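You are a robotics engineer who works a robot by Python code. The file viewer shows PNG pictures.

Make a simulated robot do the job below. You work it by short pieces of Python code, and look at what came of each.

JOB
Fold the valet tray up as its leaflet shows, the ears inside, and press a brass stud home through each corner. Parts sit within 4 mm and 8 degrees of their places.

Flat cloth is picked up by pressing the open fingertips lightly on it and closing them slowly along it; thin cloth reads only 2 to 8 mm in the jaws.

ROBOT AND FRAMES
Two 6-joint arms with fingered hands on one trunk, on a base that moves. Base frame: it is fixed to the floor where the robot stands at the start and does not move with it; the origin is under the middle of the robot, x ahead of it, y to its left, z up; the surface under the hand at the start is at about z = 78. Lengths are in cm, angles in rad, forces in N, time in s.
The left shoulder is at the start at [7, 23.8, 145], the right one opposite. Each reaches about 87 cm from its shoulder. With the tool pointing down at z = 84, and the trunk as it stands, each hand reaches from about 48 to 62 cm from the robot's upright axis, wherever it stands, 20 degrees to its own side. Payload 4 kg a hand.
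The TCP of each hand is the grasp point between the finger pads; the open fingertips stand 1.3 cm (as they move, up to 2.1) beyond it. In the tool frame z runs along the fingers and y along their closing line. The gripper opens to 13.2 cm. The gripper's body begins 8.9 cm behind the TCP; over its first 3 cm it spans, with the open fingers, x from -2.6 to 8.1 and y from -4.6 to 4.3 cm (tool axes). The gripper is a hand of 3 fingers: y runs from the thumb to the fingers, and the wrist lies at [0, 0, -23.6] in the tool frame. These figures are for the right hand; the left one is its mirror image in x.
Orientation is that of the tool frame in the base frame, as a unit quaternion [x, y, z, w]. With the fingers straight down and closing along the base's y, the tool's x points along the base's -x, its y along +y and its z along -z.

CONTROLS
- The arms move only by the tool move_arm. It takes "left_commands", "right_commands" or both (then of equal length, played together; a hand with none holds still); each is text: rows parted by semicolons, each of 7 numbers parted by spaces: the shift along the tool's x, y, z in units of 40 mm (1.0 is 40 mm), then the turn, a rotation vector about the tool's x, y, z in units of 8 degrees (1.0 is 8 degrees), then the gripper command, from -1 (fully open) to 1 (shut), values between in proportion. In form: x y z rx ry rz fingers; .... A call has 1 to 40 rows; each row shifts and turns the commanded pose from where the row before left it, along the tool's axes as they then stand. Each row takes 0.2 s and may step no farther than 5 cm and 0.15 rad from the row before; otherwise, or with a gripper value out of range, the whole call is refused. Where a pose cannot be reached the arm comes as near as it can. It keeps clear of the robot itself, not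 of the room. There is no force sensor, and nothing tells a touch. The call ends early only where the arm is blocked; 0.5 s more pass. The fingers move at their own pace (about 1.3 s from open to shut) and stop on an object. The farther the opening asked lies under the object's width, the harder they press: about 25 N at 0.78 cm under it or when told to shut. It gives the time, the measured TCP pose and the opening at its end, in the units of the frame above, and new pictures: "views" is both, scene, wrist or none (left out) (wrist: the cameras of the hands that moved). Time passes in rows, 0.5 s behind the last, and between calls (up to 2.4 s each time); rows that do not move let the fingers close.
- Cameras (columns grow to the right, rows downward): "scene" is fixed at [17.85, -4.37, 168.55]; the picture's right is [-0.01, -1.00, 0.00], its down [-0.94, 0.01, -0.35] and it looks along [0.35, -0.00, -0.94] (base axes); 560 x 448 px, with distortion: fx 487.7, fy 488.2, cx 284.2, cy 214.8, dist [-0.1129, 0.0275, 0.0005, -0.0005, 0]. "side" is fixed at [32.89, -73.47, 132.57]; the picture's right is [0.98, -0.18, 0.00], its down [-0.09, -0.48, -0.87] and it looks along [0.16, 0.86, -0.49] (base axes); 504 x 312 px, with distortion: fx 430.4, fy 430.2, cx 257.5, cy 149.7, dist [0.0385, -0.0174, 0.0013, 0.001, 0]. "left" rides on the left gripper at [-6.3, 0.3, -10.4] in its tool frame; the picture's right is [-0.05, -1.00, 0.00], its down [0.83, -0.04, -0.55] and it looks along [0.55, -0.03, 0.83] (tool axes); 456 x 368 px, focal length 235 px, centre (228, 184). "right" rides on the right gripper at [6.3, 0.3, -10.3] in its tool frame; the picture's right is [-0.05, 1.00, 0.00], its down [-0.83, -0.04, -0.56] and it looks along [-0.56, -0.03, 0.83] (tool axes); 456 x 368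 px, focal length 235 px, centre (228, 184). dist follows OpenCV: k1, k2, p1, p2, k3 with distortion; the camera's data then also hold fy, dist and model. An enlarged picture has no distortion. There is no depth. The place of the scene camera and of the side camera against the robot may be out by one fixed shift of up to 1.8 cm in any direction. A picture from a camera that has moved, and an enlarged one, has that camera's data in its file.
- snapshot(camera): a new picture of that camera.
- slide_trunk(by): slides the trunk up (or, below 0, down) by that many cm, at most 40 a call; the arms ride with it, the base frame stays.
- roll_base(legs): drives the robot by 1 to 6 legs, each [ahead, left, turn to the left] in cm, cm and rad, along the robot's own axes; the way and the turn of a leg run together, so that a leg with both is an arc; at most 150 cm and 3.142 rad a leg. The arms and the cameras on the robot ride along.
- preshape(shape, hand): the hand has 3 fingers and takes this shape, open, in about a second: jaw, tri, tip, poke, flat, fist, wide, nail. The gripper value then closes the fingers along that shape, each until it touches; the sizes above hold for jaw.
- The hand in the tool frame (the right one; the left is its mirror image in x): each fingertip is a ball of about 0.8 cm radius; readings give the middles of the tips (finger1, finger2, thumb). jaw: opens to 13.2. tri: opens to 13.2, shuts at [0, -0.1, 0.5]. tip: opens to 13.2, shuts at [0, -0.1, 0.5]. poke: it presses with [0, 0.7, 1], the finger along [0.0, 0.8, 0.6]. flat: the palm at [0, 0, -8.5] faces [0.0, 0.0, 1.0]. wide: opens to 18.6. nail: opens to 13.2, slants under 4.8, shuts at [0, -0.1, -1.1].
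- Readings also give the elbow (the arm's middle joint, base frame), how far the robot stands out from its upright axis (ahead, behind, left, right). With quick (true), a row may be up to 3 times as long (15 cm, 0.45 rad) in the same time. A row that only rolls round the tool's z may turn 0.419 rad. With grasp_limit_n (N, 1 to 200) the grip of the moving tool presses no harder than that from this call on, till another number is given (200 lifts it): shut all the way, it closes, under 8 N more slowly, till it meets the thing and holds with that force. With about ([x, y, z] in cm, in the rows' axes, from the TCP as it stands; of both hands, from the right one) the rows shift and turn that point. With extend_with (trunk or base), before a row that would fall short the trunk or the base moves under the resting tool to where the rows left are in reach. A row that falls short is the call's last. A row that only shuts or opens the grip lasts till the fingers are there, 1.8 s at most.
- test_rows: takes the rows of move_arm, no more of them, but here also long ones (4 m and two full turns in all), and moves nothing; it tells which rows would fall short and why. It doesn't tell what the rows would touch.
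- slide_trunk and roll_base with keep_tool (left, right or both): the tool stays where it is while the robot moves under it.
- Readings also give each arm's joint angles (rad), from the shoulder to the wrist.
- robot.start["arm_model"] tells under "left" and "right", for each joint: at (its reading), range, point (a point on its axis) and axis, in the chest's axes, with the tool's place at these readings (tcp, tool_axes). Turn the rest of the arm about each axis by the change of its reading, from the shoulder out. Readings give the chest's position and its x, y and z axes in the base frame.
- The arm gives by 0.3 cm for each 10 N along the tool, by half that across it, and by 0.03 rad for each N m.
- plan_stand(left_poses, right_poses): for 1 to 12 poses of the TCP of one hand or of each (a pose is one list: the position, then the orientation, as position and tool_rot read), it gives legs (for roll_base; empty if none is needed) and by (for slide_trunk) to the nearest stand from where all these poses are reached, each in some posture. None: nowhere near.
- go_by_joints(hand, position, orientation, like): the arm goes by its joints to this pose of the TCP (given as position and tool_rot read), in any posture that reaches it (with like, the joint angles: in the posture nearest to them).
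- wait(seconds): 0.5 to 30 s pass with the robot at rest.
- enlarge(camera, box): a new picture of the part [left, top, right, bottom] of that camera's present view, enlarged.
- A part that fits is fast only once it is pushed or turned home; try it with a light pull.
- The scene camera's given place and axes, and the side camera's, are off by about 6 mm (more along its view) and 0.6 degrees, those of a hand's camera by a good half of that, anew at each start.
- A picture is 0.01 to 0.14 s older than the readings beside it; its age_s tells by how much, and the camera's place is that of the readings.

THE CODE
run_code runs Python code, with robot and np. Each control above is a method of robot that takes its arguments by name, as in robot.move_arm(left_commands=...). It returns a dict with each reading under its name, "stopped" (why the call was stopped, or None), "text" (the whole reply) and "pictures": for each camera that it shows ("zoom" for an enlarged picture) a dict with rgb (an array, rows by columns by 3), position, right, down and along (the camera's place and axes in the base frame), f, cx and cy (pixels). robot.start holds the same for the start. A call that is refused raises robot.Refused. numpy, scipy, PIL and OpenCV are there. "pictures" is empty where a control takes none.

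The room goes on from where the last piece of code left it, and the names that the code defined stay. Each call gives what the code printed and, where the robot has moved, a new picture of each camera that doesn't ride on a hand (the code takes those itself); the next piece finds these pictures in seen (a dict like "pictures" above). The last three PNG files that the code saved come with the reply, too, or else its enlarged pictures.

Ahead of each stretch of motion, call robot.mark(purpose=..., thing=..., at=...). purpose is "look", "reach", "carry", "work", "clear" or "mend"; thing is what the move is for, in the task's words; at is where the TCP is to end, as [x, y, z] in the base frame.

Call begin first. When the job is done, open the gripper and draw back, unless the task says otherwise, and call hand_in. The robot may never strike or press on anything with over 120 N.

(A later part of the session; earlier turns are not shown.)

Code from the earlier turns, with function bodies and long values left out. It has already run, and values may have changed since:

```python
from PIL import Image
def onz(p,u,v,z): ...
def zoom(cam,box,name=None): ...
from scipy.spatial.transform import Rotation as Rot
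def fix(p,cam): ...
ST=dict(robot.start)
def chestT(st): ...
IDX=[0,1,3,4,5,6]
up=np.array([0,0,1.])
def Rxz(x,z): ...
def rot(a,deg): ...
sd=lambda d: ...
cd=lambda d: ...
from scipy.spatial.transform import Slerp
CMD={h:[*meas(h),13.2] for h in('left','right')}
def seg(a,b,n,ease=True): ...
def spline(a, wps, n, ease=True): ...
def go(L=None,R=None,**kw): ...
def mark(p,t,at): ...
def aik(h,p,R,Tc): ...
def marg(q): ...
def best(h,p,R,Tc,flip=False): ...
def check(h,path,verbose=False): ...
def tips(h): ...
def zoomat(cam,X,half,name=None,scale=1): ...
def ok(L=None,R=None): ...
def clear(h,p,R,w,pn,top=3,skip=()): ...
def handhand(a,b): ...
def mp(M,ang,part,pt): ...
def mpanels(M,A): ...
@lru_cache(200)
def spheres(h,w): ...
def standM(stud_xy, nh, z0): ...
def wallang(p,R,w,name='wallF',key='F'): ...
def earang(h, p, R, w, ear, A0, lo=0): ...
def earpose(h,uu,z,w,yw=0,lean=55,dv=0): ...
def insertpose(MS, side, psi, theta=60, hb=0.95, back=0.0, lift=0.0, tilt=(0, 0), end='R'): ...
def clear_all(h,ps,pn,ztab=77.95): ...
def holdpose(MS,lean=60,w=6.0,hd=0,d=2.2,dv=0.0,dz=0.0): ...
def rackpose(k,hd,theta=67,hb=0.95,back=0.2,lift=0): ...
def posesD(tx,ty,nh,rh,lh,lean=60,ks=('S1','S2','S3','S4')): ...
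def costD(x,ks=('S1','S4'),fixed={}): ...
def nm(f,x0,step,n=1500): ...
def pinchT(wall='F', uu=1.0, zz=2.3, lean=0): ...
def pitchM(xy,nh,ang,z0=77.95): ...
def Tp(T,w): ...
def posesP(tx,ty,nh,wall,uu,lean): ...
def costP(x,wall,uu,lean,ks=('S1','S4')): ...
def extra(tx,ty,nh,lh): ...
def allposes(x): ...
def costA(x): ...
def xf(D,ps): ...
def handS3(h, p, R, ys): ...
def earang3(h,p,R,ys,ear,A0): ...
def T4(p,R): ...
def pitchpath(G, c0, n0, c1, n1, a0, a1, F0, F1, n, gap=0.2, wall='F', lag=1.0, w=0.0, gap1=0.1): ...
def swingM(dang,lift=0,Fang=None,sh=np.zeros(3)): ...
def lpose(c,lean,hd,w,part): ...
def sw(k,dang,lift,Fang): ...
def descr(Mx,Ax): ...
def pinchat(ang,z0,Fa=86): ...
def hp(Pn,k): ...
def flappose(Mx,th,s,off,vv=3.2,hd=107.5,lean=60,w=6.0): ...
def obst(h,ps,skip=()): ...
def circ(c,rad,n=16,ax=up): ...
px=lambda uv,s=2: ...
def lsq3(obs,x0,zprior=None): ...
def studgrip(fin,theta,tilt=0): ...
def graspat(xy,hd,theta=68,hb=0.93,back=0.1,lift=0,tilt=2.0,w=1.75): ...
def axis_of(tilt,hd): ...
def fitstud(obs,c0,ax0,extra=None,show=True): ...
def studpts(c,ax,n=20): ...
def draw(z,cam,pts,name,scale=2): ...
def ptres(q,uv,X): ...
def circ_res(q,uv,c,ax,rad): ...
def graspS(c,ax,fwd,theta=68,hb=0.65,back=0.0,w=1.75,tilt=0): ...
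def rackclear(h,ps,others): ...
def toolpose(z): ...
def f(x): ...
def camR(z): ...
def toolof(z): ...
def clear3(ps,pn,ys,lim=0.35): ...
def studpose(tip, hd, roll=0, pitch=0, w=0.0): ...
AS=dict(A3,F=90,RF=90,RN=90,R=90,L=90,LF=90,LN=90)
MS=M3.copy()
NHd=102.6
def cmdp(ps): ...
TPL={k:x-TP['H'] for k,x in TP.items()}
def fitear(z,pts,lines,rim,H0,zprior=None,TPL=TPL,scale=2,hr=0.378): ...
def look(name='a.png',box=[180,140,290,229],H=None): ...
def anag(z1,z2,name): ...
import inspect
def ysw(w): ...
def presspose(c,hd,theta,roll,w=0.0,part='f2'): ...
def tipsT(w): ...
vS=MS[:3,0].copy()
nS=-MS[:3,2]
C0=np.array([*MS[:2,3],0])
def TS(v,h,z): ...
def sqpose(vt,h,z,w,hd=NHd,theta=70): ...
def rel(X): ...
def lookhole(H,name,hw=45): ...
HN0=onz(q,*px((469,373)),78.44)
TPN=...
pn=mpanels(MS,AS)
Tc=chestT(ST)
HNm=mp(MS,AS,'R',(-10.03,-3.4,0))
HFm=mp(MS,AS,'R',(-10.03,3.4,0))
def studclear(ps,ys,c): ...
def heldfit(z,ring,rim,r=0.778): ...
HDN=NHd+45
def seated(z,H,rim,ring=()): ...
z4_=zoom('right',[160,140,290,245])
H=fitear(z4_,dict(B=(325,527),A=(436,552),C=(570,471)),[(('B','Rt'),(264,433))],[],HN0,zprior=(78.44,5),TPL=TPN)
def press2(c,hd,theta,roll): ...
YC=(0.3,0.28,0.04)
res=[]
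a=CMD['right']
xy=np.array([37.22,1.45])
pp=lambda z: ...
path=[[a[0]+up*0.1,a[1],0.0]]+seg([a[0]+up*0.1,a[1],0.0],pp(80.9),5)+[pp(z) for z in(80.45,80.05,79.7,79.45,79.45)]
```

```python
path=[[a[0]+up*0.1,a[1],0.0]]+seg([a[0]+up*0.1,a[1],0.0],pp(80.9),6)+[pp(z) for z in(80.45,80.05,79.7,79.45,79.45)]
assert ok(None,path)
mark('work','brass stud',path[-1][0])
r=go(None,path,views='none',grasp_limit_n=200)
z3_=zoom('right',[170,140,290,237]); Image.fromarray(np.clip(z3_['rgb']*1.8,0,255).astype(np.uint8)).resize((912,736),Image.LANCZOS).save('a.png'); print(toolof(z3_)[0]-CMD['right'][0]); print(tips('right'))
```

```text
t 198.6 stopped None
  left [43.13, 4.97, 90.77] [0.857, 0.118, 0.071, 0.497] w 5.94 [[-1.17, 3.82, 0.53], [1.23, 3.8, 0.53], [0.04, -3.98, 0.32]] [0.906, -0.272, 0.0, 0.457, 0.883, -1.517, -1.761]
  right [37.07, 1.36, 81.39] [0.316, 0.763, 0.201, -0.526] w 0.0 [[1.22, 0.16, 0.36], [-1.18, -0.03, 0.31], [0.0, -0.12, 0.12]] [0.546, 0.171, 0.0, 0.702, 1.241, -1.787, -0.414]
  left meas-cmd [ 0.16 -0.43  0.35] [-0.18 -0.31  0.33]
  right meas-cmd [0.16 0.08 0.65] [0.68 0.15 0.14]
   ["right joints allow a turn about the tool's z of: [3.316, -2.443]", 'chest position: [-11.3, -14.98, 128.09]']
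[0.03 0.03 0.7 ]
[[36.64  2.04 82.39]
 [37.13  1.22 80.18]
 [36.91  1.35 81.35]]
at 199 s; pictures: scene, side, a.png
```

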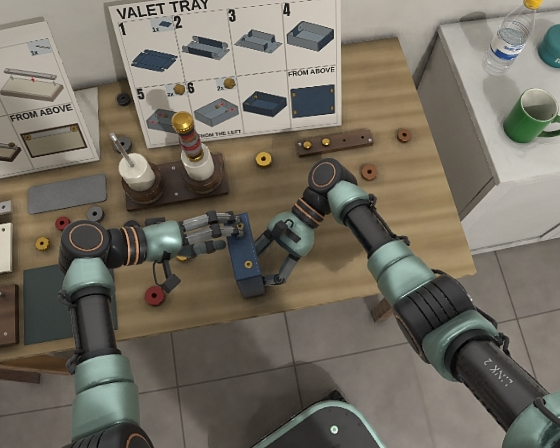

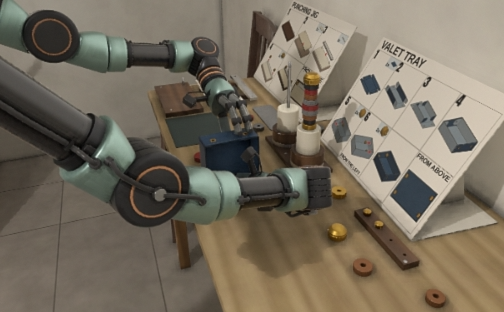

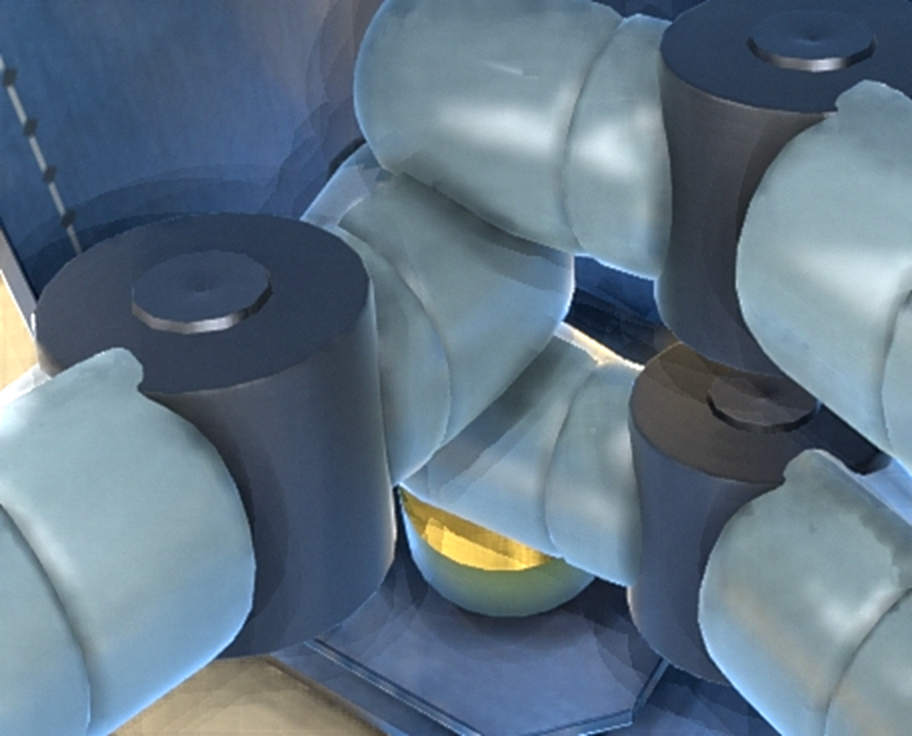

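```python
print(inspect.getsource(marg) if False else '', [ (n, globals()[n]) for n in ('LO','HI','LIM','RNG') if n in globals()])
def wgrip(M,uu,h,theta,roll0=0,w=11.3):
    # tool pose for a grip across the tray's width, in a standing tray's pose M (u up)
    T=np.eye(4); T[:3,:3]=Rxz([0,1,0],[0,-cd(theta),-sd(theta)])@rot([0,0,1],roll0); T[:3,3]=np.array([0,uu,h])-T[:3,:3]@[0,0,0.5]; return M@T
for th in(80,90,100):
  for uu in(-2.2,):
    for hd in(NHd,):
      for ro in range(-180,181,45):
        M_=standM(MS[:2,3],hd,78.1+(0 if abs(ro) in(0,180) else 4)); Tm=M_@T4(np.zeros(3),rot([0,0,1],ro))@wgrip(np.eye(4),uu,2.6,th)
        qs,m=aik('right',Tm[:3,3],Tm[:3,:3],Tc); print(th,ro,Tm[:3,3],[(round(marg(q),2),q[IDX]) for q in qs if q[5]<0 and marg(q)>-0.5])
```

```text
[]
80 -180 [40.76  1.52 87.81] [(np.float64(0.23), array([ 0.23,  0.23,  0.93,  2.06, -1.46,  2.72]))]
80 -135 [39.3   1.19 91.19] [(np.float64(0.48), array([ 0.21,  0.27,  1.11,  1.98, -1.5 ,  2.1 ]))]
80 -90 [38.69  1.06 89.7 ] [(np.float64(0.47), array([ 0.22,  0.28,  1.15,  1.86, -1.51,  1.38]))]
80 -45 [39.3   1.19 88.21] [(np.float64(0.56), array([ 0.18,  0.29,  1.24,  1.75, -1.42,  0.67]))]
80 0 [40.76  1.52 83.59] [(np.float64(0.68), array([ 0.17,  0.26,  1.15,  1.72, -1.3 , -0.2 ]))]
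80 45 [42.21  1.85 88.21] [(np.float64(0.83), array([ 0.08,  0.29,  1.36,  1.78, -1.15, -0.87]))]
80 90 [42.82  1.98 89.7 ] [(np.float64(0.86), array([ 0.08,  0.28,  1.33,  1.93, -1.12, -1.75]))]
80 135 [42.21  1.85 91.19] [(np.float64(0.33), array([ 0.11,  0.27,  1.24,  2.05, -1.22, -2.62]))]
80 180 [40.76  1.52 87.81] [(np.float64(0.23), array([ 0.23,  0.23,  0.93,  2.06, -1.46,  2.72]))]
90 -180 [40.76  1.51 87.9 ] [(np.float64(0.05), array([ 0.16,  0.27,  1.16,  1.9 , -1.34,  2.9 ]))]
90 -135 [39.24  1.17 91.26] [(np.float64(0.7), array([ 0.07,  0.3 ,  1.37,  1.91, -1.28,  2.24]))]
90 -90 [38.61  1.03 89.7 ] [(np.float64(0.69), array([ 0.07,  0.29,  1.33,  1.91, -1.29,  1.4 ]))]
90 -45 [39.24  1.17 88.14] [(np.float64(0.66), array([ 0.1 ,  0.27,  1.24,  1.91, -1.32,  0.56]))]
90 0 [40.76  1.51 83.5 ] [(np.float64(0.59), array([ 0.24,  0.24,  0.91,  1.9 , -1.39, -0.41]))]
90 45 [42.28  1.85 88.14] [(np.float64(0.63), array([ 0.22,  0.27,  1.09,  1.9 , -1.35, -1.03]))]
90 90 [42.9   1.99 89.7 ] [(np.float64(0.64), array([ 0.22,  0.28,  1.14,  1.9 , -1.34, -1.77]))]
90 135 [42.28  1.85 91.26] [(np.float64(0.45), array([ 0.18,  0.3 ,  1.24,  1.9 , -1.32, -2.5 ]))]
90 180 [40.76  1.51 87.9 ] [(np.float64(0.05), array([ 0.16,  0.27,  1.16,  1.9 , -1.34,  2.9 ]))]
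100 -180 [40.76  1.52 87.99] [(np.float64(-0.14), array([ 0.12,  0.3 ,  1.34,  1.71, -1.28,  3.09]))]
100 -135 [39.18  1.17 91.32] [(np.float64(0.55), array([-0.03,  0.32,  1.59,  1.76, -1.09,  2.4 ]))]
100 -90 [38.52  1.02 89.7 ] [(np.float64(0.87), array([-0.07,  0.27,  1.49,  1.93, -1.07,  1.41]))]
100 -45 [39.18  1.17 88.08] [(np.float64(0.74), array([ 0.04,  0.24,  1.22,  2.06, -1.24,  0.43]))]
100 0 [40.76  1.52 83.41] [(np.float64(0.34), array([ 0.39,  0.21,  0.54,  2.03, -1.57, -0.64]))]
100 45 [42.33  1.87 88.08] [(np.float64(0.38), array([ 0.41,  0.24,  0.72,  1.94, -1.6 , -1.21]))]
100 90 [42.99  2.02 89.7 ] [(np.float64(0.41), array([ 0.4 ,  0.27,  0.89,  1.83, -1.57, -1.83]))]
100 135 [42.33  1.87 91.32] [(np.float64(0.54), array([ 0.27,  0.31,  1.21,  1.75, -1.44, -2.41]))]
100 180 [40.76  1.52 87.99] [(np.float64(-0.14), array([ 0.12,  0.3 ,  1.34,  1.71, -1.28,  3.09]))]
at 199 s; pictures: none, as the robot has not moved
```

```python
M0=standM(C0[:2]-vS[:2]*0.12+nS[:2]*0.1,NHd,78.1)   # tray in commanded coordinates
UU,HH,THG=-3.3,2.7,85
Gw=wgrip(np.eye(4),UU,HH,THG)
gr=Tp(M0@Gw,13.0); print(gr[0],obst('right',gr)[:2],clear('right',*gr,pn,3))
Mf=M0@T4(np.zeros(3),rot([0,0,1],-180)); ge=Tp(Mf@Gw,11.3); print(ge[0],obst('right',ge)[:2],best('right',ge[0],ge[1],Tc))
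S_,N_=spheres('right',11.3); print([(n,np.round(s,1)) for s,n in zip(S_,N_) if n in('cam','box','wrist','palm')])
aL=CMD['left']
for dn_,dz in((0,0),(0,0.8),(3,1.0),(5,0.5),(6,0),(6,-1),(7,0)):
    print(dn_,dz,best('left',aL[0]+nS*dn_+up*dz,aL[1],Tc))
```

```text
[40.64  1.49 82.44] [(-1.09, 'box', 'table'), (8.33, 'wrist', 'brownw')] [(-1.09, 'box', 'table'), (0.55, 'f10', 'wallF'), (0.6, 't1', 'wallN')]
[40.64  1.49 88.96] [(0.88, 'cam', 'table'), (9.44, 'wrist', 'brownw')] (array([ 0.17,  0.26,  0.  ,  1.12,  1.99, -1.37,  2.85]), np.float64(0.10161574550714736))
[('palm', array([  0. ,  -2. , -11.3,   2.7])), ('palm', array([  0. ,  -2. , -13.5,   2.7])), ('palm', array([  0. ,   0. , -11.3,   2.7])), ('palm', array([  0. ,   0. , -13.5,   2.7])), ('palm', array([  0. ,   2. , -11.3,   2.7])), ('palm', array([  0. ,   2. , -13.5,   2.7])), ('wrist', array([  0.,   0., -15.,   4.])), ('wrist', array([  0.,   0., -18.,   4.])), ('wrist', array([  0. ,   0. , -23.6,   5.8])), ('cam', array([  7.2,   0.3, -11.2,   1.9])), ('cam', array([  4.5,   0.3, -12.5,   1.2])), ('box', array([ -4.5,   0. , -13.5,   2.2]))]
0 0 (array([ 0.96, -0.27,  0.  ,  0.35,  0.9 , -1.49, -1.8 ]), np.float64(0.15317138717943973))
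0 0.8 (array([ 0.92, -0.27,  0.  ,  0.45,  0.88, -1.53, -1.76]), np.float64(0.18088529942396314))
3 1.0 (array([ 0.95, -0.22,  0.  ,  0.4 ,  0.91, -1.55, -1.79]), np.float64(0.20227717434478282))
5 0.5 (None, np.float64(-0.32301361626476205))
6 0 (None, np.float64(-0.43110063016385175))
6 -1 (None, np.float64(-0.559990027773801))
7 0 (None, np.float64(-0.48148225538188066))
at 199 s; pictures: none, as the robot has not moved
```

```python
Tc=chestT(ST)
for dz in(0,1.5,4):
    print('dz',dz)
    for dv in(0,-2,-4,-6):
        print('  dv',dv,[ '%.2f'%best('left',aL[0]+nS*dn_+up*dz+vS*dv,aL[1],Tc)[1] for dn_ in(-4,-2,0,2,4,6,8)])
```

```text
dz 0
  dv 0 ['0.02', '0.05', '-0.32', '-0.37', '-0.43', '-0.52', '-0.63']
  dv -2 ['-0.25', '-0.11', '0.04', '0.20', '0.36', '0.35', '0.30']
  dv -4 ['-0.41', '-0.25', '-0.09', '0.07', '0.24', '0.27', '0.26']
  dv -6 ['-0.57', '-0.39', '-0.21', '-0.03', '0.15', '0.22', '0.21']
dz 1.5
  dv 0 ['-0.10', '0.04', '0.19', '0.21', '0.13', '-0.34', '-0.44']
  dv -2 ['-0.30', '-0.15', '0.00', '0.16', '0.32', '0.31', '0.30']
  dv -4 ['-0.45', '-0.29', '-0.12', '0.04', '0.21', '0.24', '0.23']
  dv -6 ['-0.61', '-0.43', '-0.24', '-0.06', '0.12', '0.19', '0.18']
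dz 4
  dv 0 ['-0.20', '-0.05', '0.10', '0.26', '0.34', '0.30', '0.23']
  dv -2 ['-0.37', '-0.21', '-0.05', '0.11', '0.26', '0.25', '0.24']
  dv -4 ['-0.51', '-0.34', '-0.17', '0.00', '0.17', '0.19', '0.18']
  dv -6 ['-0.67', '-0.48', '-0.29', '-0.10', '0.09', '0.15', '0.14']
at 199 s; pictures: none, as the robot has not moved
```

```python
S_,N_=spheres('right',11.15); print([(n,np.round(s,2).tolist()) for s,n in zip(S_,N_) if n.startswith('f2') and 'nail' not in n or n.startswith('t') and 'nail' not in n])
def leanM(M,lam):
    # lean a standing tray back about its bottom crease
    cr=M[:3,3].copy(); cr[2]=78.1; ax=np.cross(up,-M[:3,2]); T=np.eye(4); T[:3,:3]=rot(ax,lam); T[:3,3]=cr-T[:3,:3]@cr; return T@M
FLIP=T4(np.zeros(3),rot([0,0,1],-180))
Mfin=standM(M0[:2,3]+nS[:2]*0.5-vS[:2]*0.3,NHd,78.1)
for THG,UU,HH in((78,-3.2,3.0),(78,-3.2,3.3),(80,-2.8,3.0),(76,-3.6,3.0)):
    Gw=wgrip(np.eye(4),UU,HH,THG); gr=Tp(M0@Gw,11.15); ge=Tp(leanM(Mfin,8)@FLIP@Gw,11.15)
    print(THG,UU,HH,obst('right',gr)[0],obst('right',ge)[0],'m %.2f %.2f'%(best('right',gr[0],gr[1],Tc)[1],best('right',ge[0],ge[1],Tc)[1]),clear3(gr,mpanels(M0,AS),ysw(11.15),0.2))
print(leanM(Mfin,8)[:3,3]-Mfin[:3,3])
```

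```text
[('f20tip', [-1.2, 6.4, 0.5, 0.8]), ('f20', [-1.2, 6.46, -0.07, 0.82]), ('f20', [-1.2, 6.52, -0.63, 0.84]), ('f20', [-1.2, 6.58, -1.2, 0.86]), ('f21', [-1.2, 6.64, -1.77, 0.88]), ('f21', [-1.2, 6.56, -2.34, 0.9]), ('f21', [-1.2, 6.47, -2.9, 0.91]), ('f21', [-1.2, 6.38, -3.47, 0.93]), ('f21', [-1.2, 6.29, -4.04, 0.95]), ('f21', [-1.2, 6.21, -4.61, 0.96]), ('f22', [-1.2, 6.12, -5.18, 0.98]), ('f22', [-1.2, 5.7, -5.72, 0.98]), ('f22', [-1.2, 5.29, -6.26, 0.98]), ('f22', [-1.2, 4.87, -6.8, 0.99]), ('f22', [-1.2, 4.46, -7.34, 0.99]), ('f22', [-1.2, 4.04, -7.88, 0.99]), ('f22', [-1.2, 3.63, -8.42, 1.0]), ('f22', [-1.2, 3.21, -8.96, 1.0]), ('t0tip', [0.0, -6.5, 0.4, 0.9]), ('t0', [0.0, -6.46, -0.15, 0.92]), ('t0', [0.0, -6.41, -0.69, 0.94]), ('t0', [0.0, -6.37, -1.24, 0.96]), ('t1', [0.0, -6.32, -1.78, 0.98]), ('t1', [0.0, -6.31, -2.35, 1.0]), ('t1', [0.0, -6.29, -2.91, 1.03]), ('t1', [0.0, -6.27, -3.47, 1.05]), ('t1', [0.0, -6.25, -4.03, 1.07]), ('t1', [0.0, -6.23, -4.6, 1.1]), ('t2', [0.0, -6.21, -5.16, 1.12]), ('t2', [0.0, -5.79, -5.7, 1.12]), ('t2', [0.0, -5.36, -6.25, 1.13]), ('t2', [0.0, -4.93, -6.79, 1.13]), ('t2', [0.0, -4.51, -7.33, 1.14]), ('t2', [0.0, -4.08, -7.87, 1.14]), ('t2', [0.0, -3.65, -8.42, 1.14]), ('t2', [0.0, -3.23, -8.96, 1.15])]
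78 -3.2 3.0 (0.78, 'box', 'table') (1.28, 'cam', 'table') m 0.69 0.08 [(-0.12, 't0', 'wallN'), (0.01, 'f10tip', 'wallF'), (0.01, 'f20tip', 'wallF'), (0.01, 't0tip', 'wallN'), (0.04, 'f10', 'wallF'), (0.04, 'f20', 'wallF'), (0.81, 'box', 'table')]
78 -3.2 3.3 (0.78, 'box', 'table') (1.33, 'cam', 'table') m 0.68 0.07 [(-0.06, 't0', 'wallN'), (0.0, 't0tip', 'wallN'), (0.01, 'f10tip', 'wallF'), (0.01, 'f20tip', 'wallF'), (0.04, 'f10', 'wallF'), (0.04, 'f20', 'wallF'), (0.81, 'box', 'table')]
80 -2.8 3.0 (0.67, 'box', 'table') (1.28, 'cam', 'table') m 0.68 0.05 [(-0.12, 't0', 'wallN'), (0.0, 'f10tip', 'wallF'), (0.01, 'f20tip', 'wallF'), (0.01, 't0tip', 'wallN'), (0.04, 'f10', 'wallF'), (0.04, 'f20', 'wallF'), (0.7, 'box', 'table')]
76 -3.6 3.0 (0.89, 'box', 'table') (1.29, 'cam', 'table') m 0.70 0.10 [(-0.12, 't0', 'wallN'), (0.0, 't0tip', 'wallN'), (0.01, 'f10tip', 'wallF'), (0.01, 'f20tip', 'wallF'), (0.04, 'f10', 'wallF'), (0.04, 'f20', 'wallF'), (0.92, 'box', 'table')]
[-0.23  1.03 -0.07]
at 199 s; pictures: none, as the robot has not moved
```

```python
THG,UU,HH=76,-3.6,3.0; Gw=wgrip(np.eye(4),UU,HH,THG); gr=Tp(M0@Gw,13.0); pre=[gr[0]-nS*3.6+up*0.3,gr[1],13.0]
a=CMD['right']; sl=Slerp([0,1],Rot.from_matrix([a[1],gr[1]]))
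l1=[a[0]+up*0.7,a[1],0.0]; l2=[a[0]+up*1.5-nS*0.2+vS*0.1,a[1],0.0]
w2=[TS(-2.2,5.0,82.8),sl(0.2).as_matrix(),0.0]; w3=[TS(-0.9,7.2,82.8),sl(0.7).as_matrix(),0.0]
path=[l1,l2]+spline(l2,[w2,w3,pre],9)
for ps,w in zip(path[2:],(0,0.5,2.3,4.1,6,8,10,12,13)): ps[2]=w
for ps in path: print(ps[0],ps[2],clear('right',*ps,pn,2))
check('right',path); assert ok(None,path)
```

```text
[36.91  1.28 81.44] 0.0 [(-0.34, 't0', 'wallN'), (0.31, 'f1nail', 'base')]
[37.05  1.11 82.24] 0.0 [(-0.24, 't0', 'wallN'), (0.51, 'f1nail', 'base')]
[37.87  0.31 82.5 ] 0 [(0.34, 'tnail', 'wallN'), (1.45, 'f1nail', 'base')]
[38.83 -0.62 82.78] 0.5 [(0.9, 'tnail', 'wallN'), (2.08, 'f2nail', 'earRN')]
[39.48 -1.34 82.8 ] 2.3 [(1.22, 'tnail', 'wallN'), (2.15, 'f11', 'wallF')]
[40.   -2.02 82.8 ] 4.1 [(1.96, 'tnail', 'wallN'), (2.17, 'f11', 'wallF')]
[40.42 -2.52 82.8 ] 6 [(2.09, 'f10', 'wallF'), (2.35, 'box', 'table')]
[40.8  -2.68 82.8 ] 8 [(1.34, 'f1nail', 'wallF'), (2.07, 'box', 'table')]
[41.11 -2.63 82.73] 10 [(0.62, 'f1nail', 'wallF'), (1.75, 'box', 'table')]
[41.34 -2.49 82.61] 12 [(1.29, 'f10tip', 'wallF'), (1.43, 'box', 'table')]
[41.49 -2.3  82.52] 13 [(1.19, 'box', 'table'), (1.81, 'f10tip', 'wallF')]
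right min margin 0.18 max step 0.08 [ 0.14  0.34  1.16  1.72 -1.31 -0.19]
at 202 s; pictures: scene, side
```

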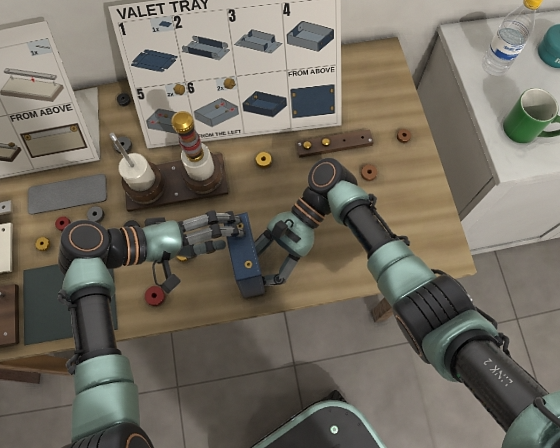

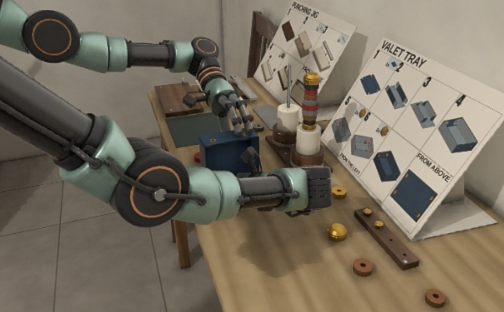

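```python
mark('reach','valet tray',gr[0])
r=go(None,path,views='none')
z1_,s1=lookhole(HNm+up*0.4,'b.png',50); z2_,s1=lookhole(HFm+up*0.4,'c.png',50); Image.fromarray(np.clip(s1['rgb']*1.5,0,255).astype(np.uint8)).resize((912,736),Image.LANCZOS).save('a.png'); print(toolof(s1)[0]-CMD['right'][0])
```

```text
t 204.7 stopped None
  left [43.2, 5.16, 90.76] [0.856, 0.117, 0.07, 0.499] w 5.97 [[-1.17, 3.82, 0.53], [1.23, 3.8, 0.53], [0.04, -3.98, 0.32]] [0.902, -0.272, 0.0, 0.463, 0.883, -1.52, -1.761]
  right [41.66, -2.25, 82.51] [0.491, 0.617, 0.384, -0.48] w 9.71 [[1.25, 6.0, 0.59], [-1.18, 6.0, 0.62], [-0.03, -6.07, 0.57]] [0.126, 0.344, 0.0, 1.189, 1.724, -1.306, -0.185]
  left meas-cmd [ 0.23 -0.24  0.34] [-0.44 -0.3   0.17]
  right meas-cmd [ 0.17  0.05 -0.01] [-0.09 -0.17  0.26]
   ["right joints allow a turn about the tool's z of: [3.142, -2.793]", 'chest position: [-11.14, -14.93, 127.93]']
[ 0.1  -0.18 -0.  ]
at 205 s; pictures: scene, side, b.png, c.png, a.png
```

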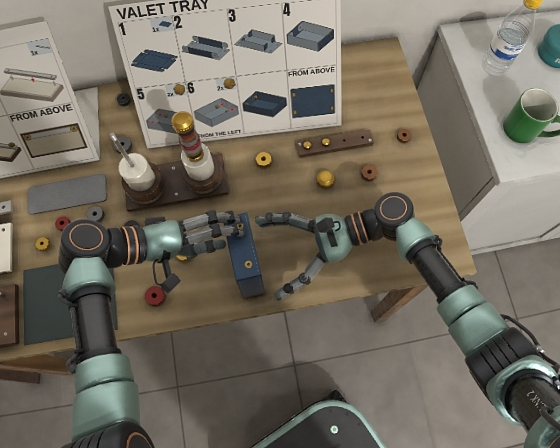

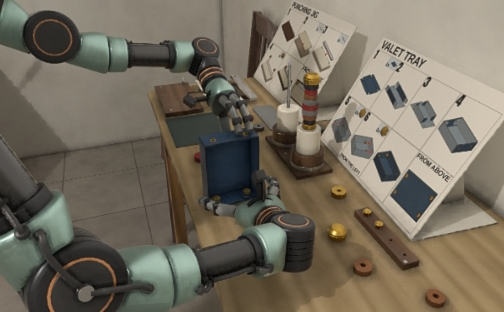

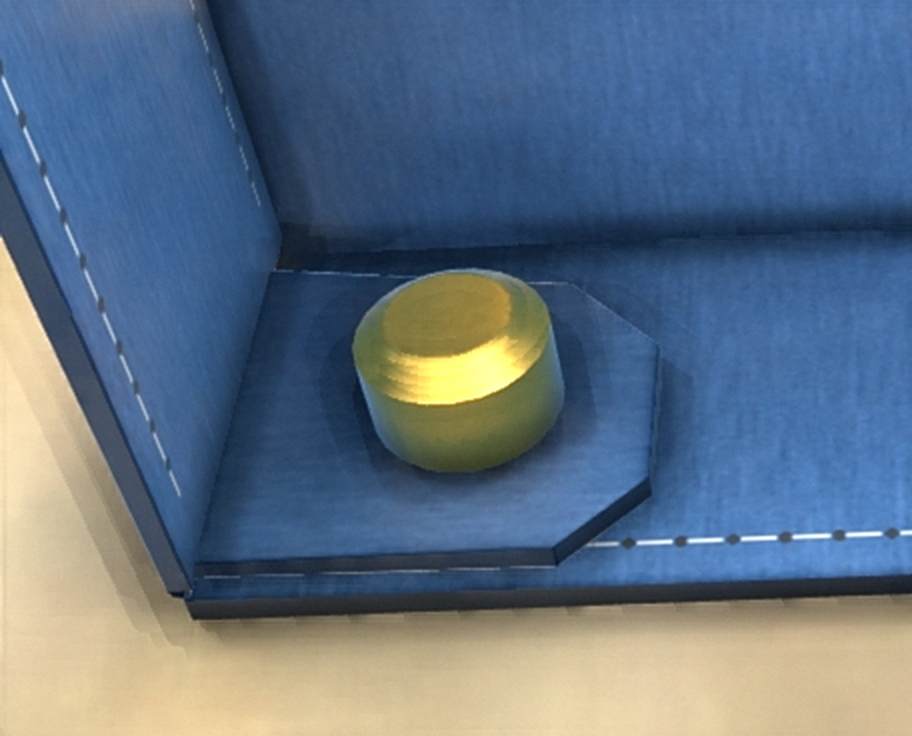

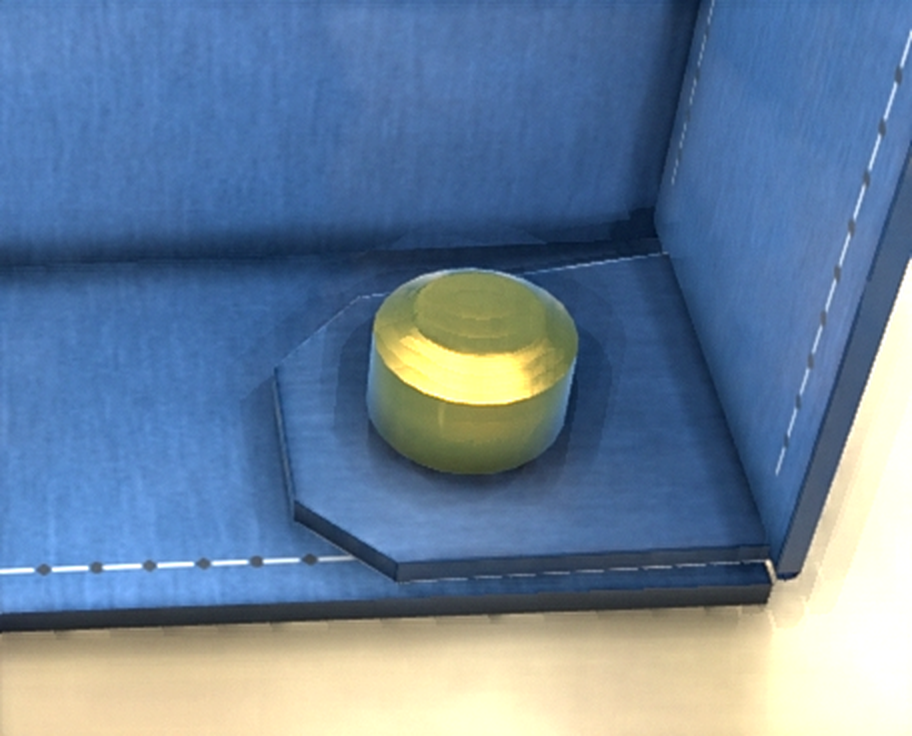

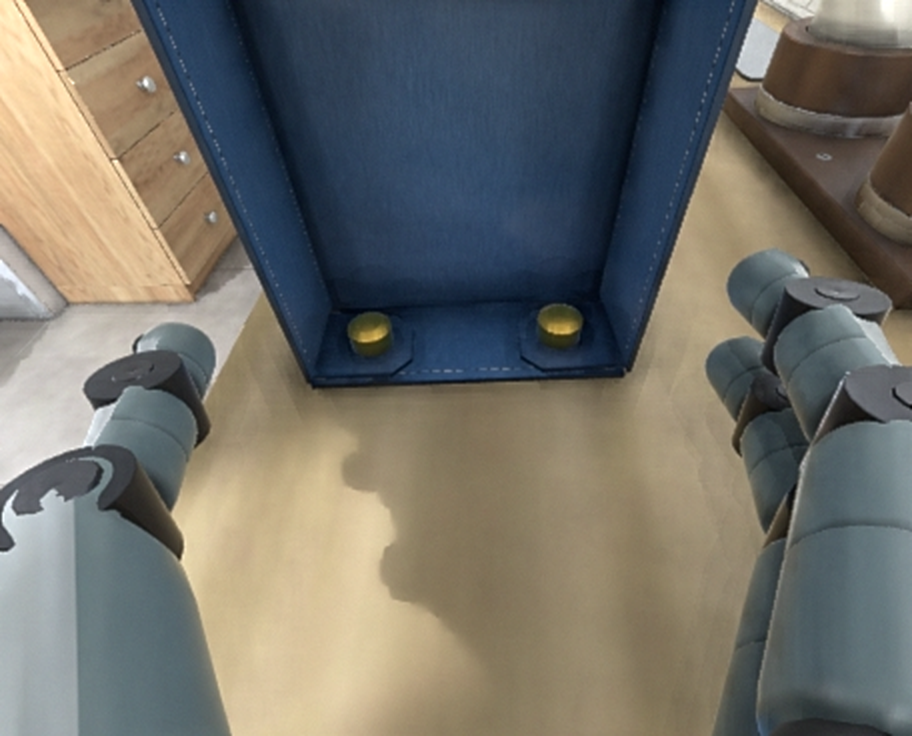

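```python
Ha=fitear(z1_,dict(A=(648,478),B=(553,547),C=(659,346),D=(570,283),Rt=(198,562)),[],[],HN0,zprior=(78.44,5),TPL=TPN)
seated(z1_,Ha,[(372,425),(392,455),(425,469),(465,471),(510,460),(545,435),(562,405)],[(354,348),(362,378),(390,398),(430,405),(475,399),(520,378),(545,345),(550,315),(535,290),(500,272),(460,268),(415,275),(375,300)])
Hb=fitear(z2_,dict(A=(294,500),B=(397,565),C=(275,371),D=(362,297),Rt=(767,543)),[],[],HFm,zprior=(78.44,5),TPL=TPL)
seated(z2_,Hb,[(368,410),(385,445),(425,467),(470,474),(515,467),(550,445),(568,415)],[(373,335),(385,370),(420,396),(470,405),(520,400),(560,378),(578,345),(565,305),(525,277),(470,268),(420,277),(385,305)])
q1=fix(z1_,'right'); q2=fix(z2_,'right'); eo=toolof(z1_)[0]-CMD['right'][0]
for nm_,q,uv,z in(('endN',q1,(186,600),78.22),('endF',q2,(768,584),78.22),('wallN',q1,(170,592),78.35),('wallF',q2,(797,575),78.35)):
    X=onz(q,*px(uv),z); print(nm_,X,rel(X),'cmd frame',rel(X-eo*[1,1,0]))
print(rel(Ha),rel(Hb))
```

```text
hole [37.27  1.42 78.44 -0.24] res [ 0.01  0.    0.   -0.01  0.   -0.02  0.01  0.01 -0.03  0.01 -0.   -0.  ]
stud [37.21  1.53 78.44] tilt 2.8 hd -43.7 rms 0.010 max 0.024
   dz 0 off [-0.06  0.11] tip off [-0.08  0.13]
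stud [37.29  1.38 78.59] tilt 2.2 hd -40.3 rms 0.009 max 0.016
   dz 0.15 off [ 0.02 -0.04] tip off [ 0.01 -0.03]
stud [37.38  1.23 78.74] tilt 1.5 hd -38.8 rms 0.011 max 0.027
   dz 0.3 off [ 0.1  -0.19] tip off [ 0.09 -0.18]
stud [37.46  1.08 78.89] tilt 0.7 hd -38.1 rms 0.015 max 0.038
   dz 0.45 off [ 0.19 -0.34] tip off [ 0.19 -0.34]
hole [44.08  2.86 78.44  0.08] res [ 0.01  0.02 -0.01 -0.   -0.   -0.05 -0.04 -0.    0.04  0.03  0.   -0.  ]
stud [44.04  3.03 78.44] tilt 4.2 hd -131.5 rms 0.013 max 0.032
   dz 0 off [-0.04  0.17] tip off [-0.01  0.2 ]
stud [44.04  2.86 78.59] tilt 3.4 hd -137.4 rms 0.012 max 0.020
   dz 0.15 off [-0.04  0.  ] tip off [-0.02  0.02]
stud [44.03  2.68 78.74] tilt 2.8 hd -147.3 rms 0.014 max 0.030
   dz 0.3 off [-0.05 -0.17] tip off [-0.03 -0.16]
stud [44.02  2.51 78.89] tilt 2.6 hd -161.6 rms 0.017 max 0.042
   dz 0.45 off [-0.06 -0.34] tip off [-0.03 -0.34]
endN [35.62 -0.73 78.22] [-5.5   4.17 78.22] cmd frame [-5.56  3.98 78.22]
endF [46.42  1.64 78.22] [ 5.55  4.22 78.22] cmd frame [ 5.49  4.02 78.22]
wallN [35.54 -0.78 78.35] [-5.59  4.2  78.35] cmd frame [-5.65  4.   78.35]
wallF [46.6   1.64 78.35] [ 5.73  4.25 78.35] cmd frame [ 5.67  4.05 78.35]
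[-3.42  2.43 78.44] [ 3.54  2.51 78.44]
at 205 s; pictures: none, as the robot has not moved
```

```python
z=zoom('scene',[284,76,344,124]); Image.fromarray(np.clip(z['rgb']*1.5,0,255).astype(np.uint8)).resize((1120,896),Image.LANCZOS).save('a.png')
z=zoom('scene',[236,80,296,128]); Image.fromarray(np.clip(z['rgb']*1.5,0,255).astype(np.uint8)).resize((1120,896),Image.LANCZOS).save('b.png')
z=zoom('side',[365,145,460,225]); Image.fromarray(np.clip(z['rgb']*1.5,0,255).astype(np.uint8)).resize((z['rgb'].shape[1]*3,z['rgb'].shape[0]*3),Image.LANCZOS).save('c.png')
```

```text
at 205 s; pictures: a.png, b.png, c.png
```

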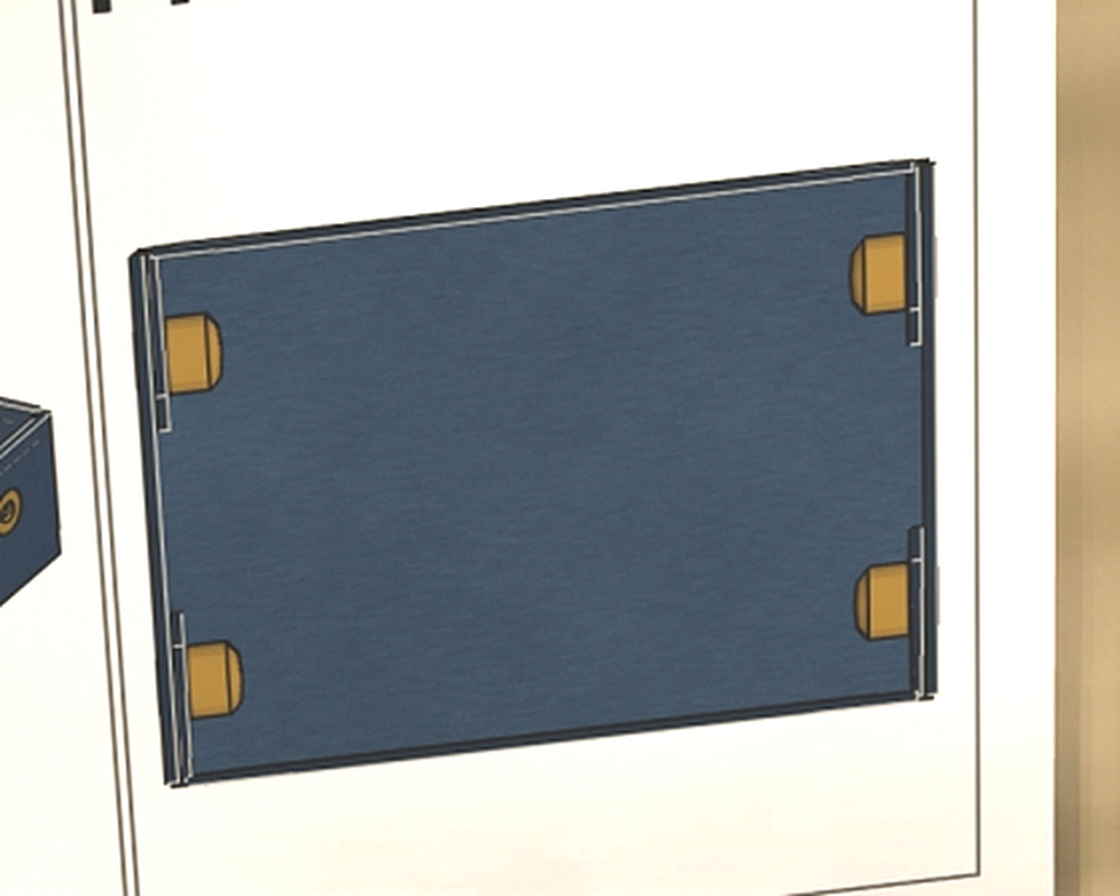

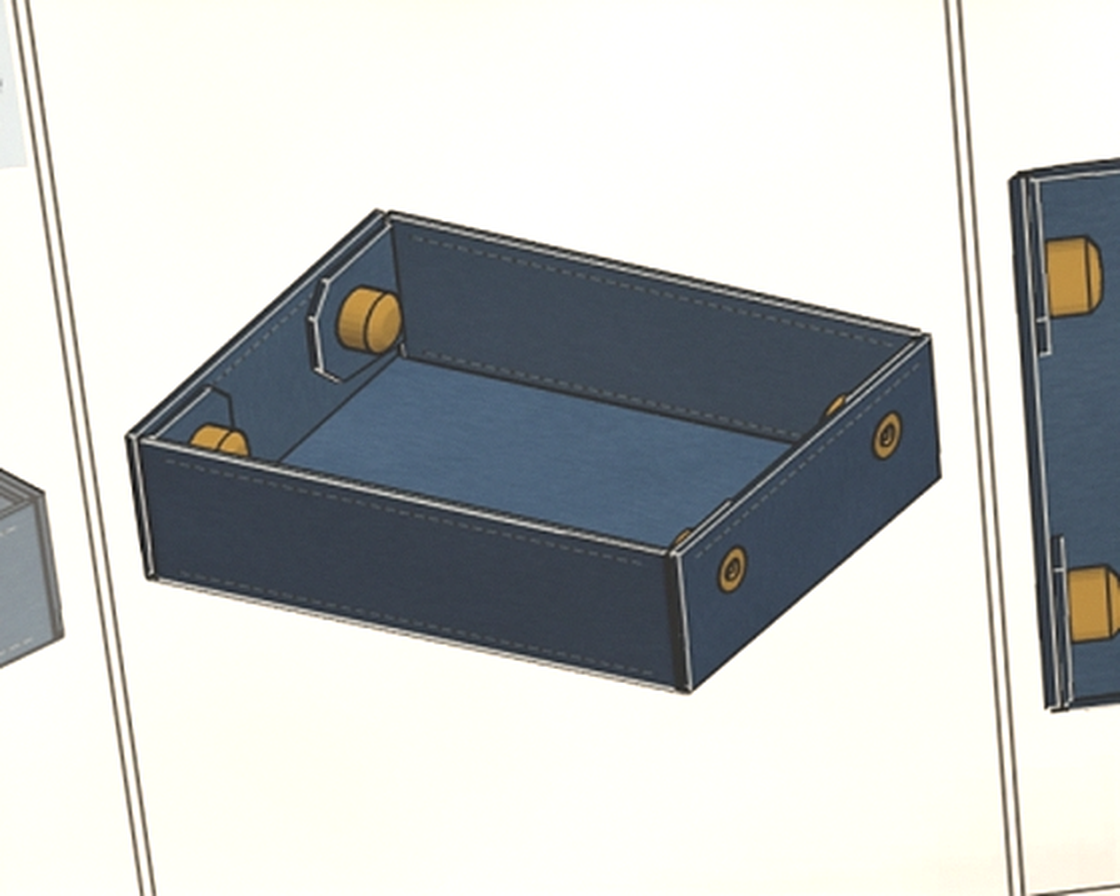

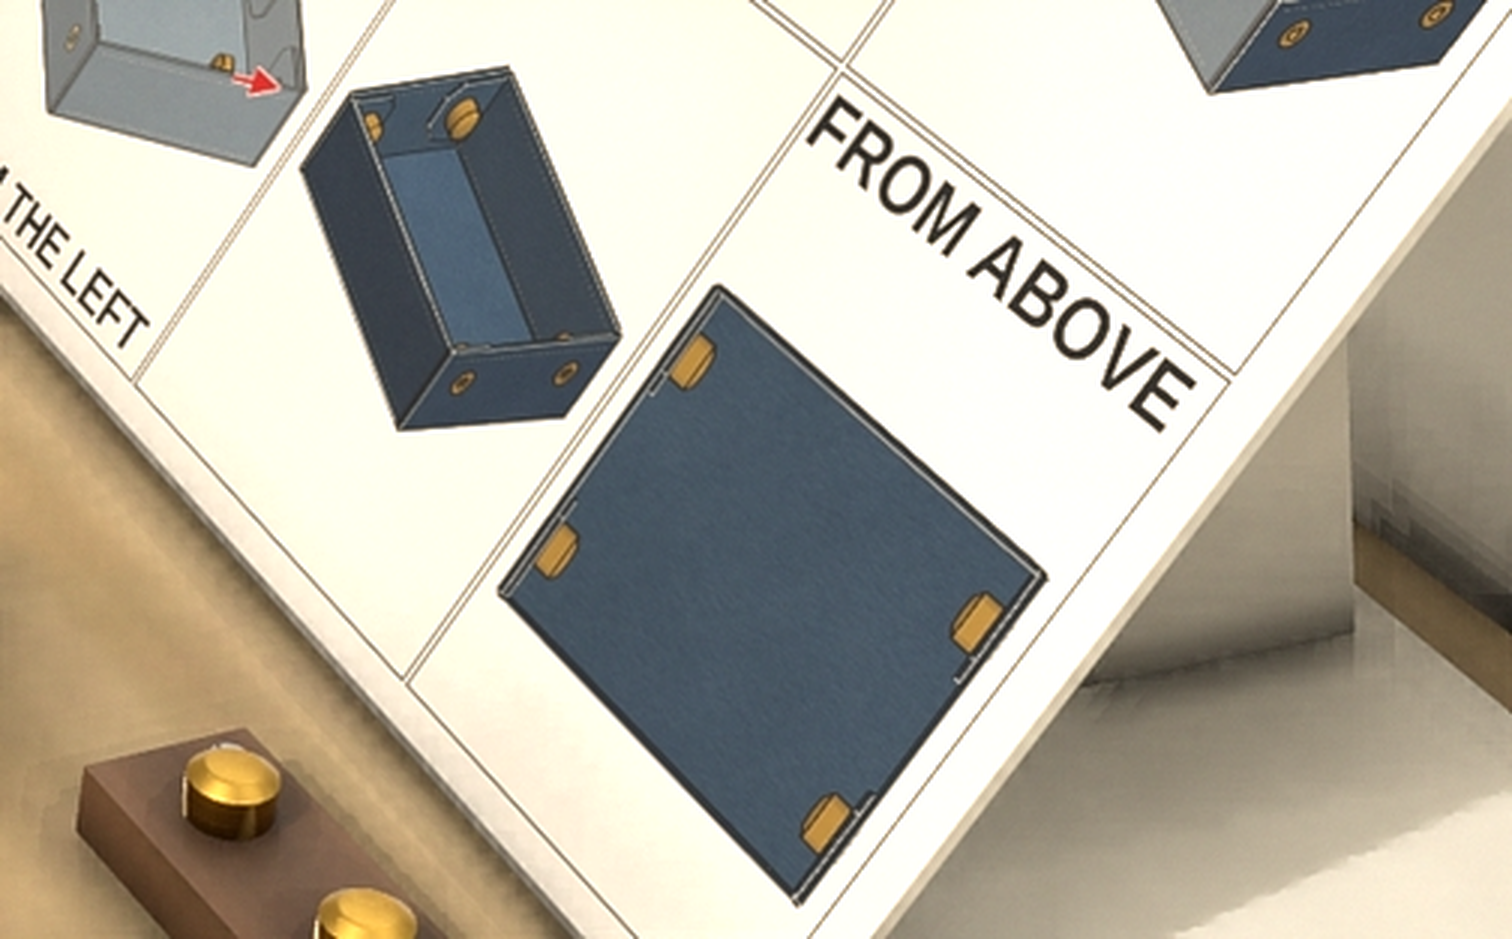

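```python
M0=standM(C0[:2]+nS[:2]*0.15,NHd,78.1); gr=Tp(M0@Gw,13.0); a=CMD['right']
path=seg(a,gr,4)+[[gr[0],gr[1],w] for w in(12.0,11.2,10.4,10.4)]
assert ok(None,path)
r=go(None,path,views='none',grasp_limit_n=8); print([rel(t) for t in tips('right')])
s2=robot.snapshot(camera='right')['pictures']['right']; Image.fromarray(np.clip(s2['rgb']*1.5,0,255).astype(np.uint8)).resize((912,736),Image.LANCZOS).save('a.png')
z=zoomat('scene',[41,2,86],55,'b.png',1.6)
```

```text
t 208.1 stopped None
  left [43.2, 5.17, 90.76] [0.856, 0.117, 0.07, 0.499] w 5.98 [[-1.17, 3.82, 0.53], [1.23, 3.8, 0.53], [0.04, -3.98, 0.32]] [0.902, -0.272, 0.0, 0.464, 0.883, -1.52, -1.761]
  right [40.81, 1.44, 82.13] [0.491, 0.617, 0.384, -0.48] w 10.91 [[1.2, 6.23, 0.64], [-1.25, 6.06, 0.67], [0.01, -6.23, 0.54]] [0.159, 0.262, 0.0, 1.173, 1.641, -1.283, -0.171]
  left meas-cmd [ 0.23 -0.23  0.34] [-0.44 -0.3   0.17]
  right meas-cmd [ 0.    0.16 -0.09] [-0.09 -0.17  0.26]
   ["right joints allow a turn about the tool's z of: [3.142, -2.793]", 'chest position: [-11.13, -14.91, 127.93]']
[array([ 6.26,  2.24, 83.15]), array([ 6.1 ,  2.81, 80.77]), array([-6.2 ,  2.69, 81.99])]
at 208 s; pictures: scene, side, a.png, b.png
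```

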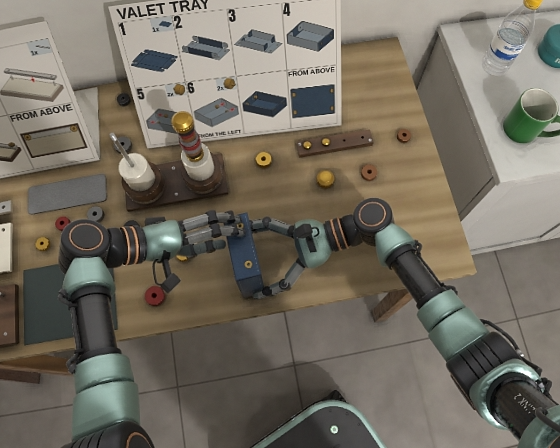

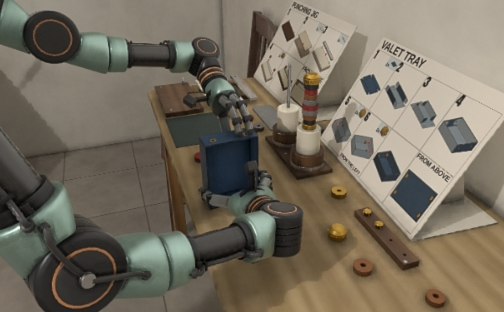

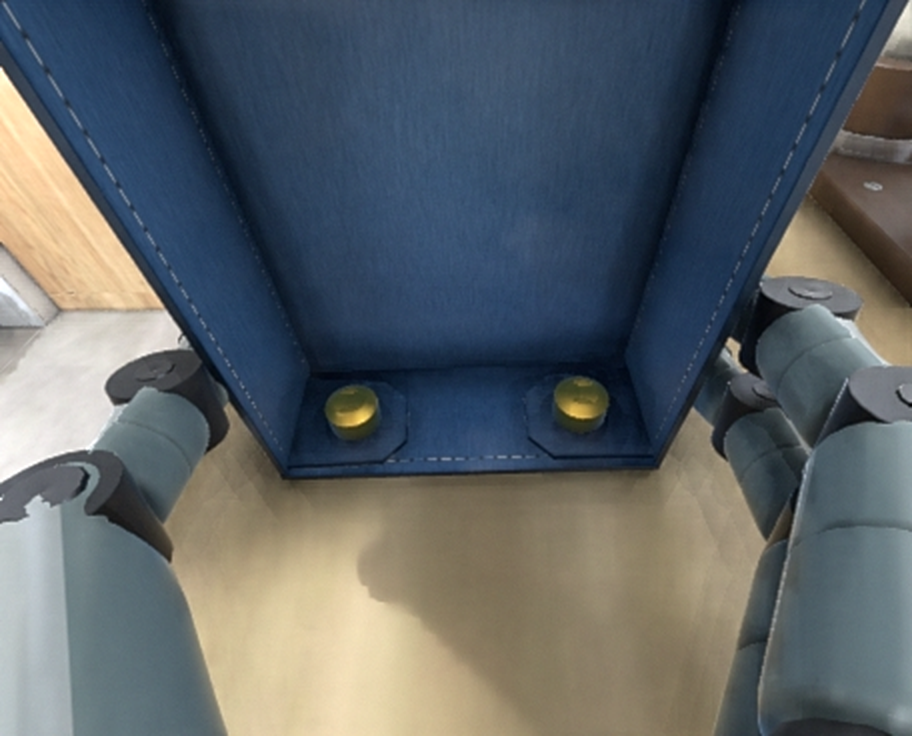

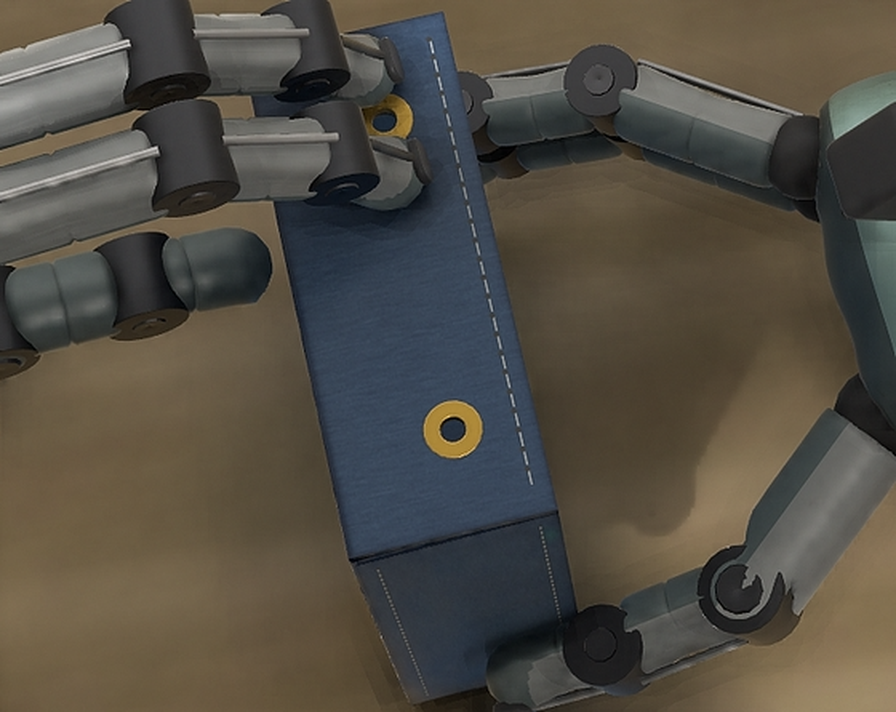

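```python
AO=dict(AS,L=55,LF=75,LN=75)
def trayPts(M,A): return np.array([mp(M,A,k,(u_,v_,-0.1)) for k,lst in(('base',[(su*7.5,sv*5.5) for su in(1,-1) for sv in(1,-1)]),('L',[(11.72,5.5),(11.72,-5.5)]),('R',[(-11.72,5.5),(-11.72,-5.5)])) for u_,v_ in lst])
Mfin=standM(M0[:2,3]+nS[:2]*0.4-vS[:2]*0.3,NHd,78.1); LAM=8
Mend=leanM(Mfin,LAM); Mpre=Mend.copy(); Mpre[:3,3]+=up*2.7-nS*0.3
NR=28; Ms=[]
for i in range(1,NR+1):
    t=i/NR; s=np.clip((t-0.04)/0.96,0,1); s=0.72*s+0.28*(0.5-0.5*np.cos(np.pi*s)); k=np.clip((t-0.45)/0.55,0,1); k=k*k*(3-2*k)
    M_=np.eye(4); M_[:3,:3]=rot(np.cross(up,nS),LAM*k)@M0[:3,:3]@rot([0,0,1],-180*s)
    zc=np.interp(t,[0,0.04,0.1,0.2,0.32,0.8,0.9,1],[85.7,86.6,87.9,89.2,90.0,90.3,89.7,Mpre[2,3]])
    M_[:3,3]=M0[:3,3]*(1-k)+Mpre[:3,3]*k-nS*1.0*np.sin(np.pi*t); M_[2,3]=zc; Ms.append(M_)
from scipy.ndimage import gaussian_filter1d
zz=gaussian_filter1d(np.array([m[2,3] for m in Ms]),0.7,mode='nearest')
for m,z_ in zip(Ms[1:-1],zz[1:-1]): m[2,3]=z_
Rp=[Tp(m@Gw,10.4) for m in Ms]
aL=CMD['left']; park=[aL[0]+nS*6.3-vS*2+up*2.2,aL[1],6.0]
Lp=spline(aL,[[aL[0]+up*1.3+nS*0.3-vS*0.1,aL[1],6.0],[aL[0]+up*2.2+nS*2.8-vS*0.8,aL[1],6.0],park],6)
for i,(m,ps) in enumerate(zip(Ms,Rp)):
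    if i%2==1 or i<3: print(i,'tray low %.2f'%(trayPts(m,AO)[:,2].min()-78),obst('right',[ps[0],ps[1],10.9])[0],clear('left',*park,mpanels(m,AO),1),handhand(park,[ps[0],ps[1],10.9]))
check('left',Lp); check('right',Rp)
print(ok(Lp+[Lp[-1]]*(NR-1),[CMD['right']]*5+Rp))
```

```text
0 tray low 1.00 (1.69, 'box', 'table') [(3.14, 'f1nail', 'base')] (11.29, 'tnail', 'f10tip')
1 tray low 1.37 (2.48, 'box', 'table') [(2.96, 'f1nail', 'base')] (11.22, 'tnail', 'f10tip')
2 tray low 1.62 (3.19, 'box', 'table') [(3.0, 'f1nail', 'base')] (11.17, 'tnail', 'f10tip')
3 tray low 1.77 (3.3, 'f2nail', 'table') [(3.1, 'f1nail', 'base')] (11.14, 't0tip', 'f10tip')
5 tray low 2.07 (3.16, 'f2nail', 'table') [(3.29, 'f1nail', 'base')] (10.53, 'f1nail', 't0tip')
7 tray low 2.50 (3.03, 'f2nail', 'table') [(3.45, 'f1nail', 'base')] (9.47, 'f1nail', 't0tip')
9 tray low 3.23 (3.13, 'f2nail', 'table') [(3.57, 'f1nail', 'base')] (8.53, 'f1nail', 't0tip')
11 tray low 4.36 (3.54, 'f21', 'table') [(3.64, 'f1nail', 'base')] (7.68, 'f1nail', 't0tip')
13 tray low 6.06 (4.34, 'f21', 'table') [(3.62, 'f1nail', 'base')] (6.9, 'f1nail', 't0tip')
15 tray low 4.90 (5.25, 'f11', 'table') [(3.41, 'f1nail', 'base')] (6.21, 'f1nail', 't0tip')
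17 tray low 3.00 (6.42, 'wrist', 'table') [(3.03, 'f1nail', 'base')] (5.7, 'f1nail', 't0tip')
19 tray low 1.82 (6.68, 'wrist', 'table') [(2.55, 'f1nail', 'base')] (5.31, 'f1nail', 't0tip')
21 tray low 1.33 (6.24, 'cam', 'table') [(2.03, 'f1nail', 'base')] (4.7, 'f2nail', 't0tip')
23 tray low 1.16 (5.65, 'cam', 'table') [(1.48, 'f1nail', 'base')] (4.26, 'f2nail', 't0tip')
25 tray low 1.09 (4.92, 'cam', 'table') [(0.95, 'f1nail', 'base')] (4.46, 'f2nail', 't0tip')
27 tray low 0.97 (3.99, 'cam', 'table') [(0.5, 'f1nail', 'base')] (5.44, 'f2nail', 't0tip')
left min margin 0.19 max step 0.09 [ 0.82 -0.17  0.71  0.92 -1.7  -1.69]
right min margin 0.00 max step 0.14 [ 0.15  0.25  1.25  1.97 -1.32  2.95]
True
at 208 s; pictures: scene, side
```

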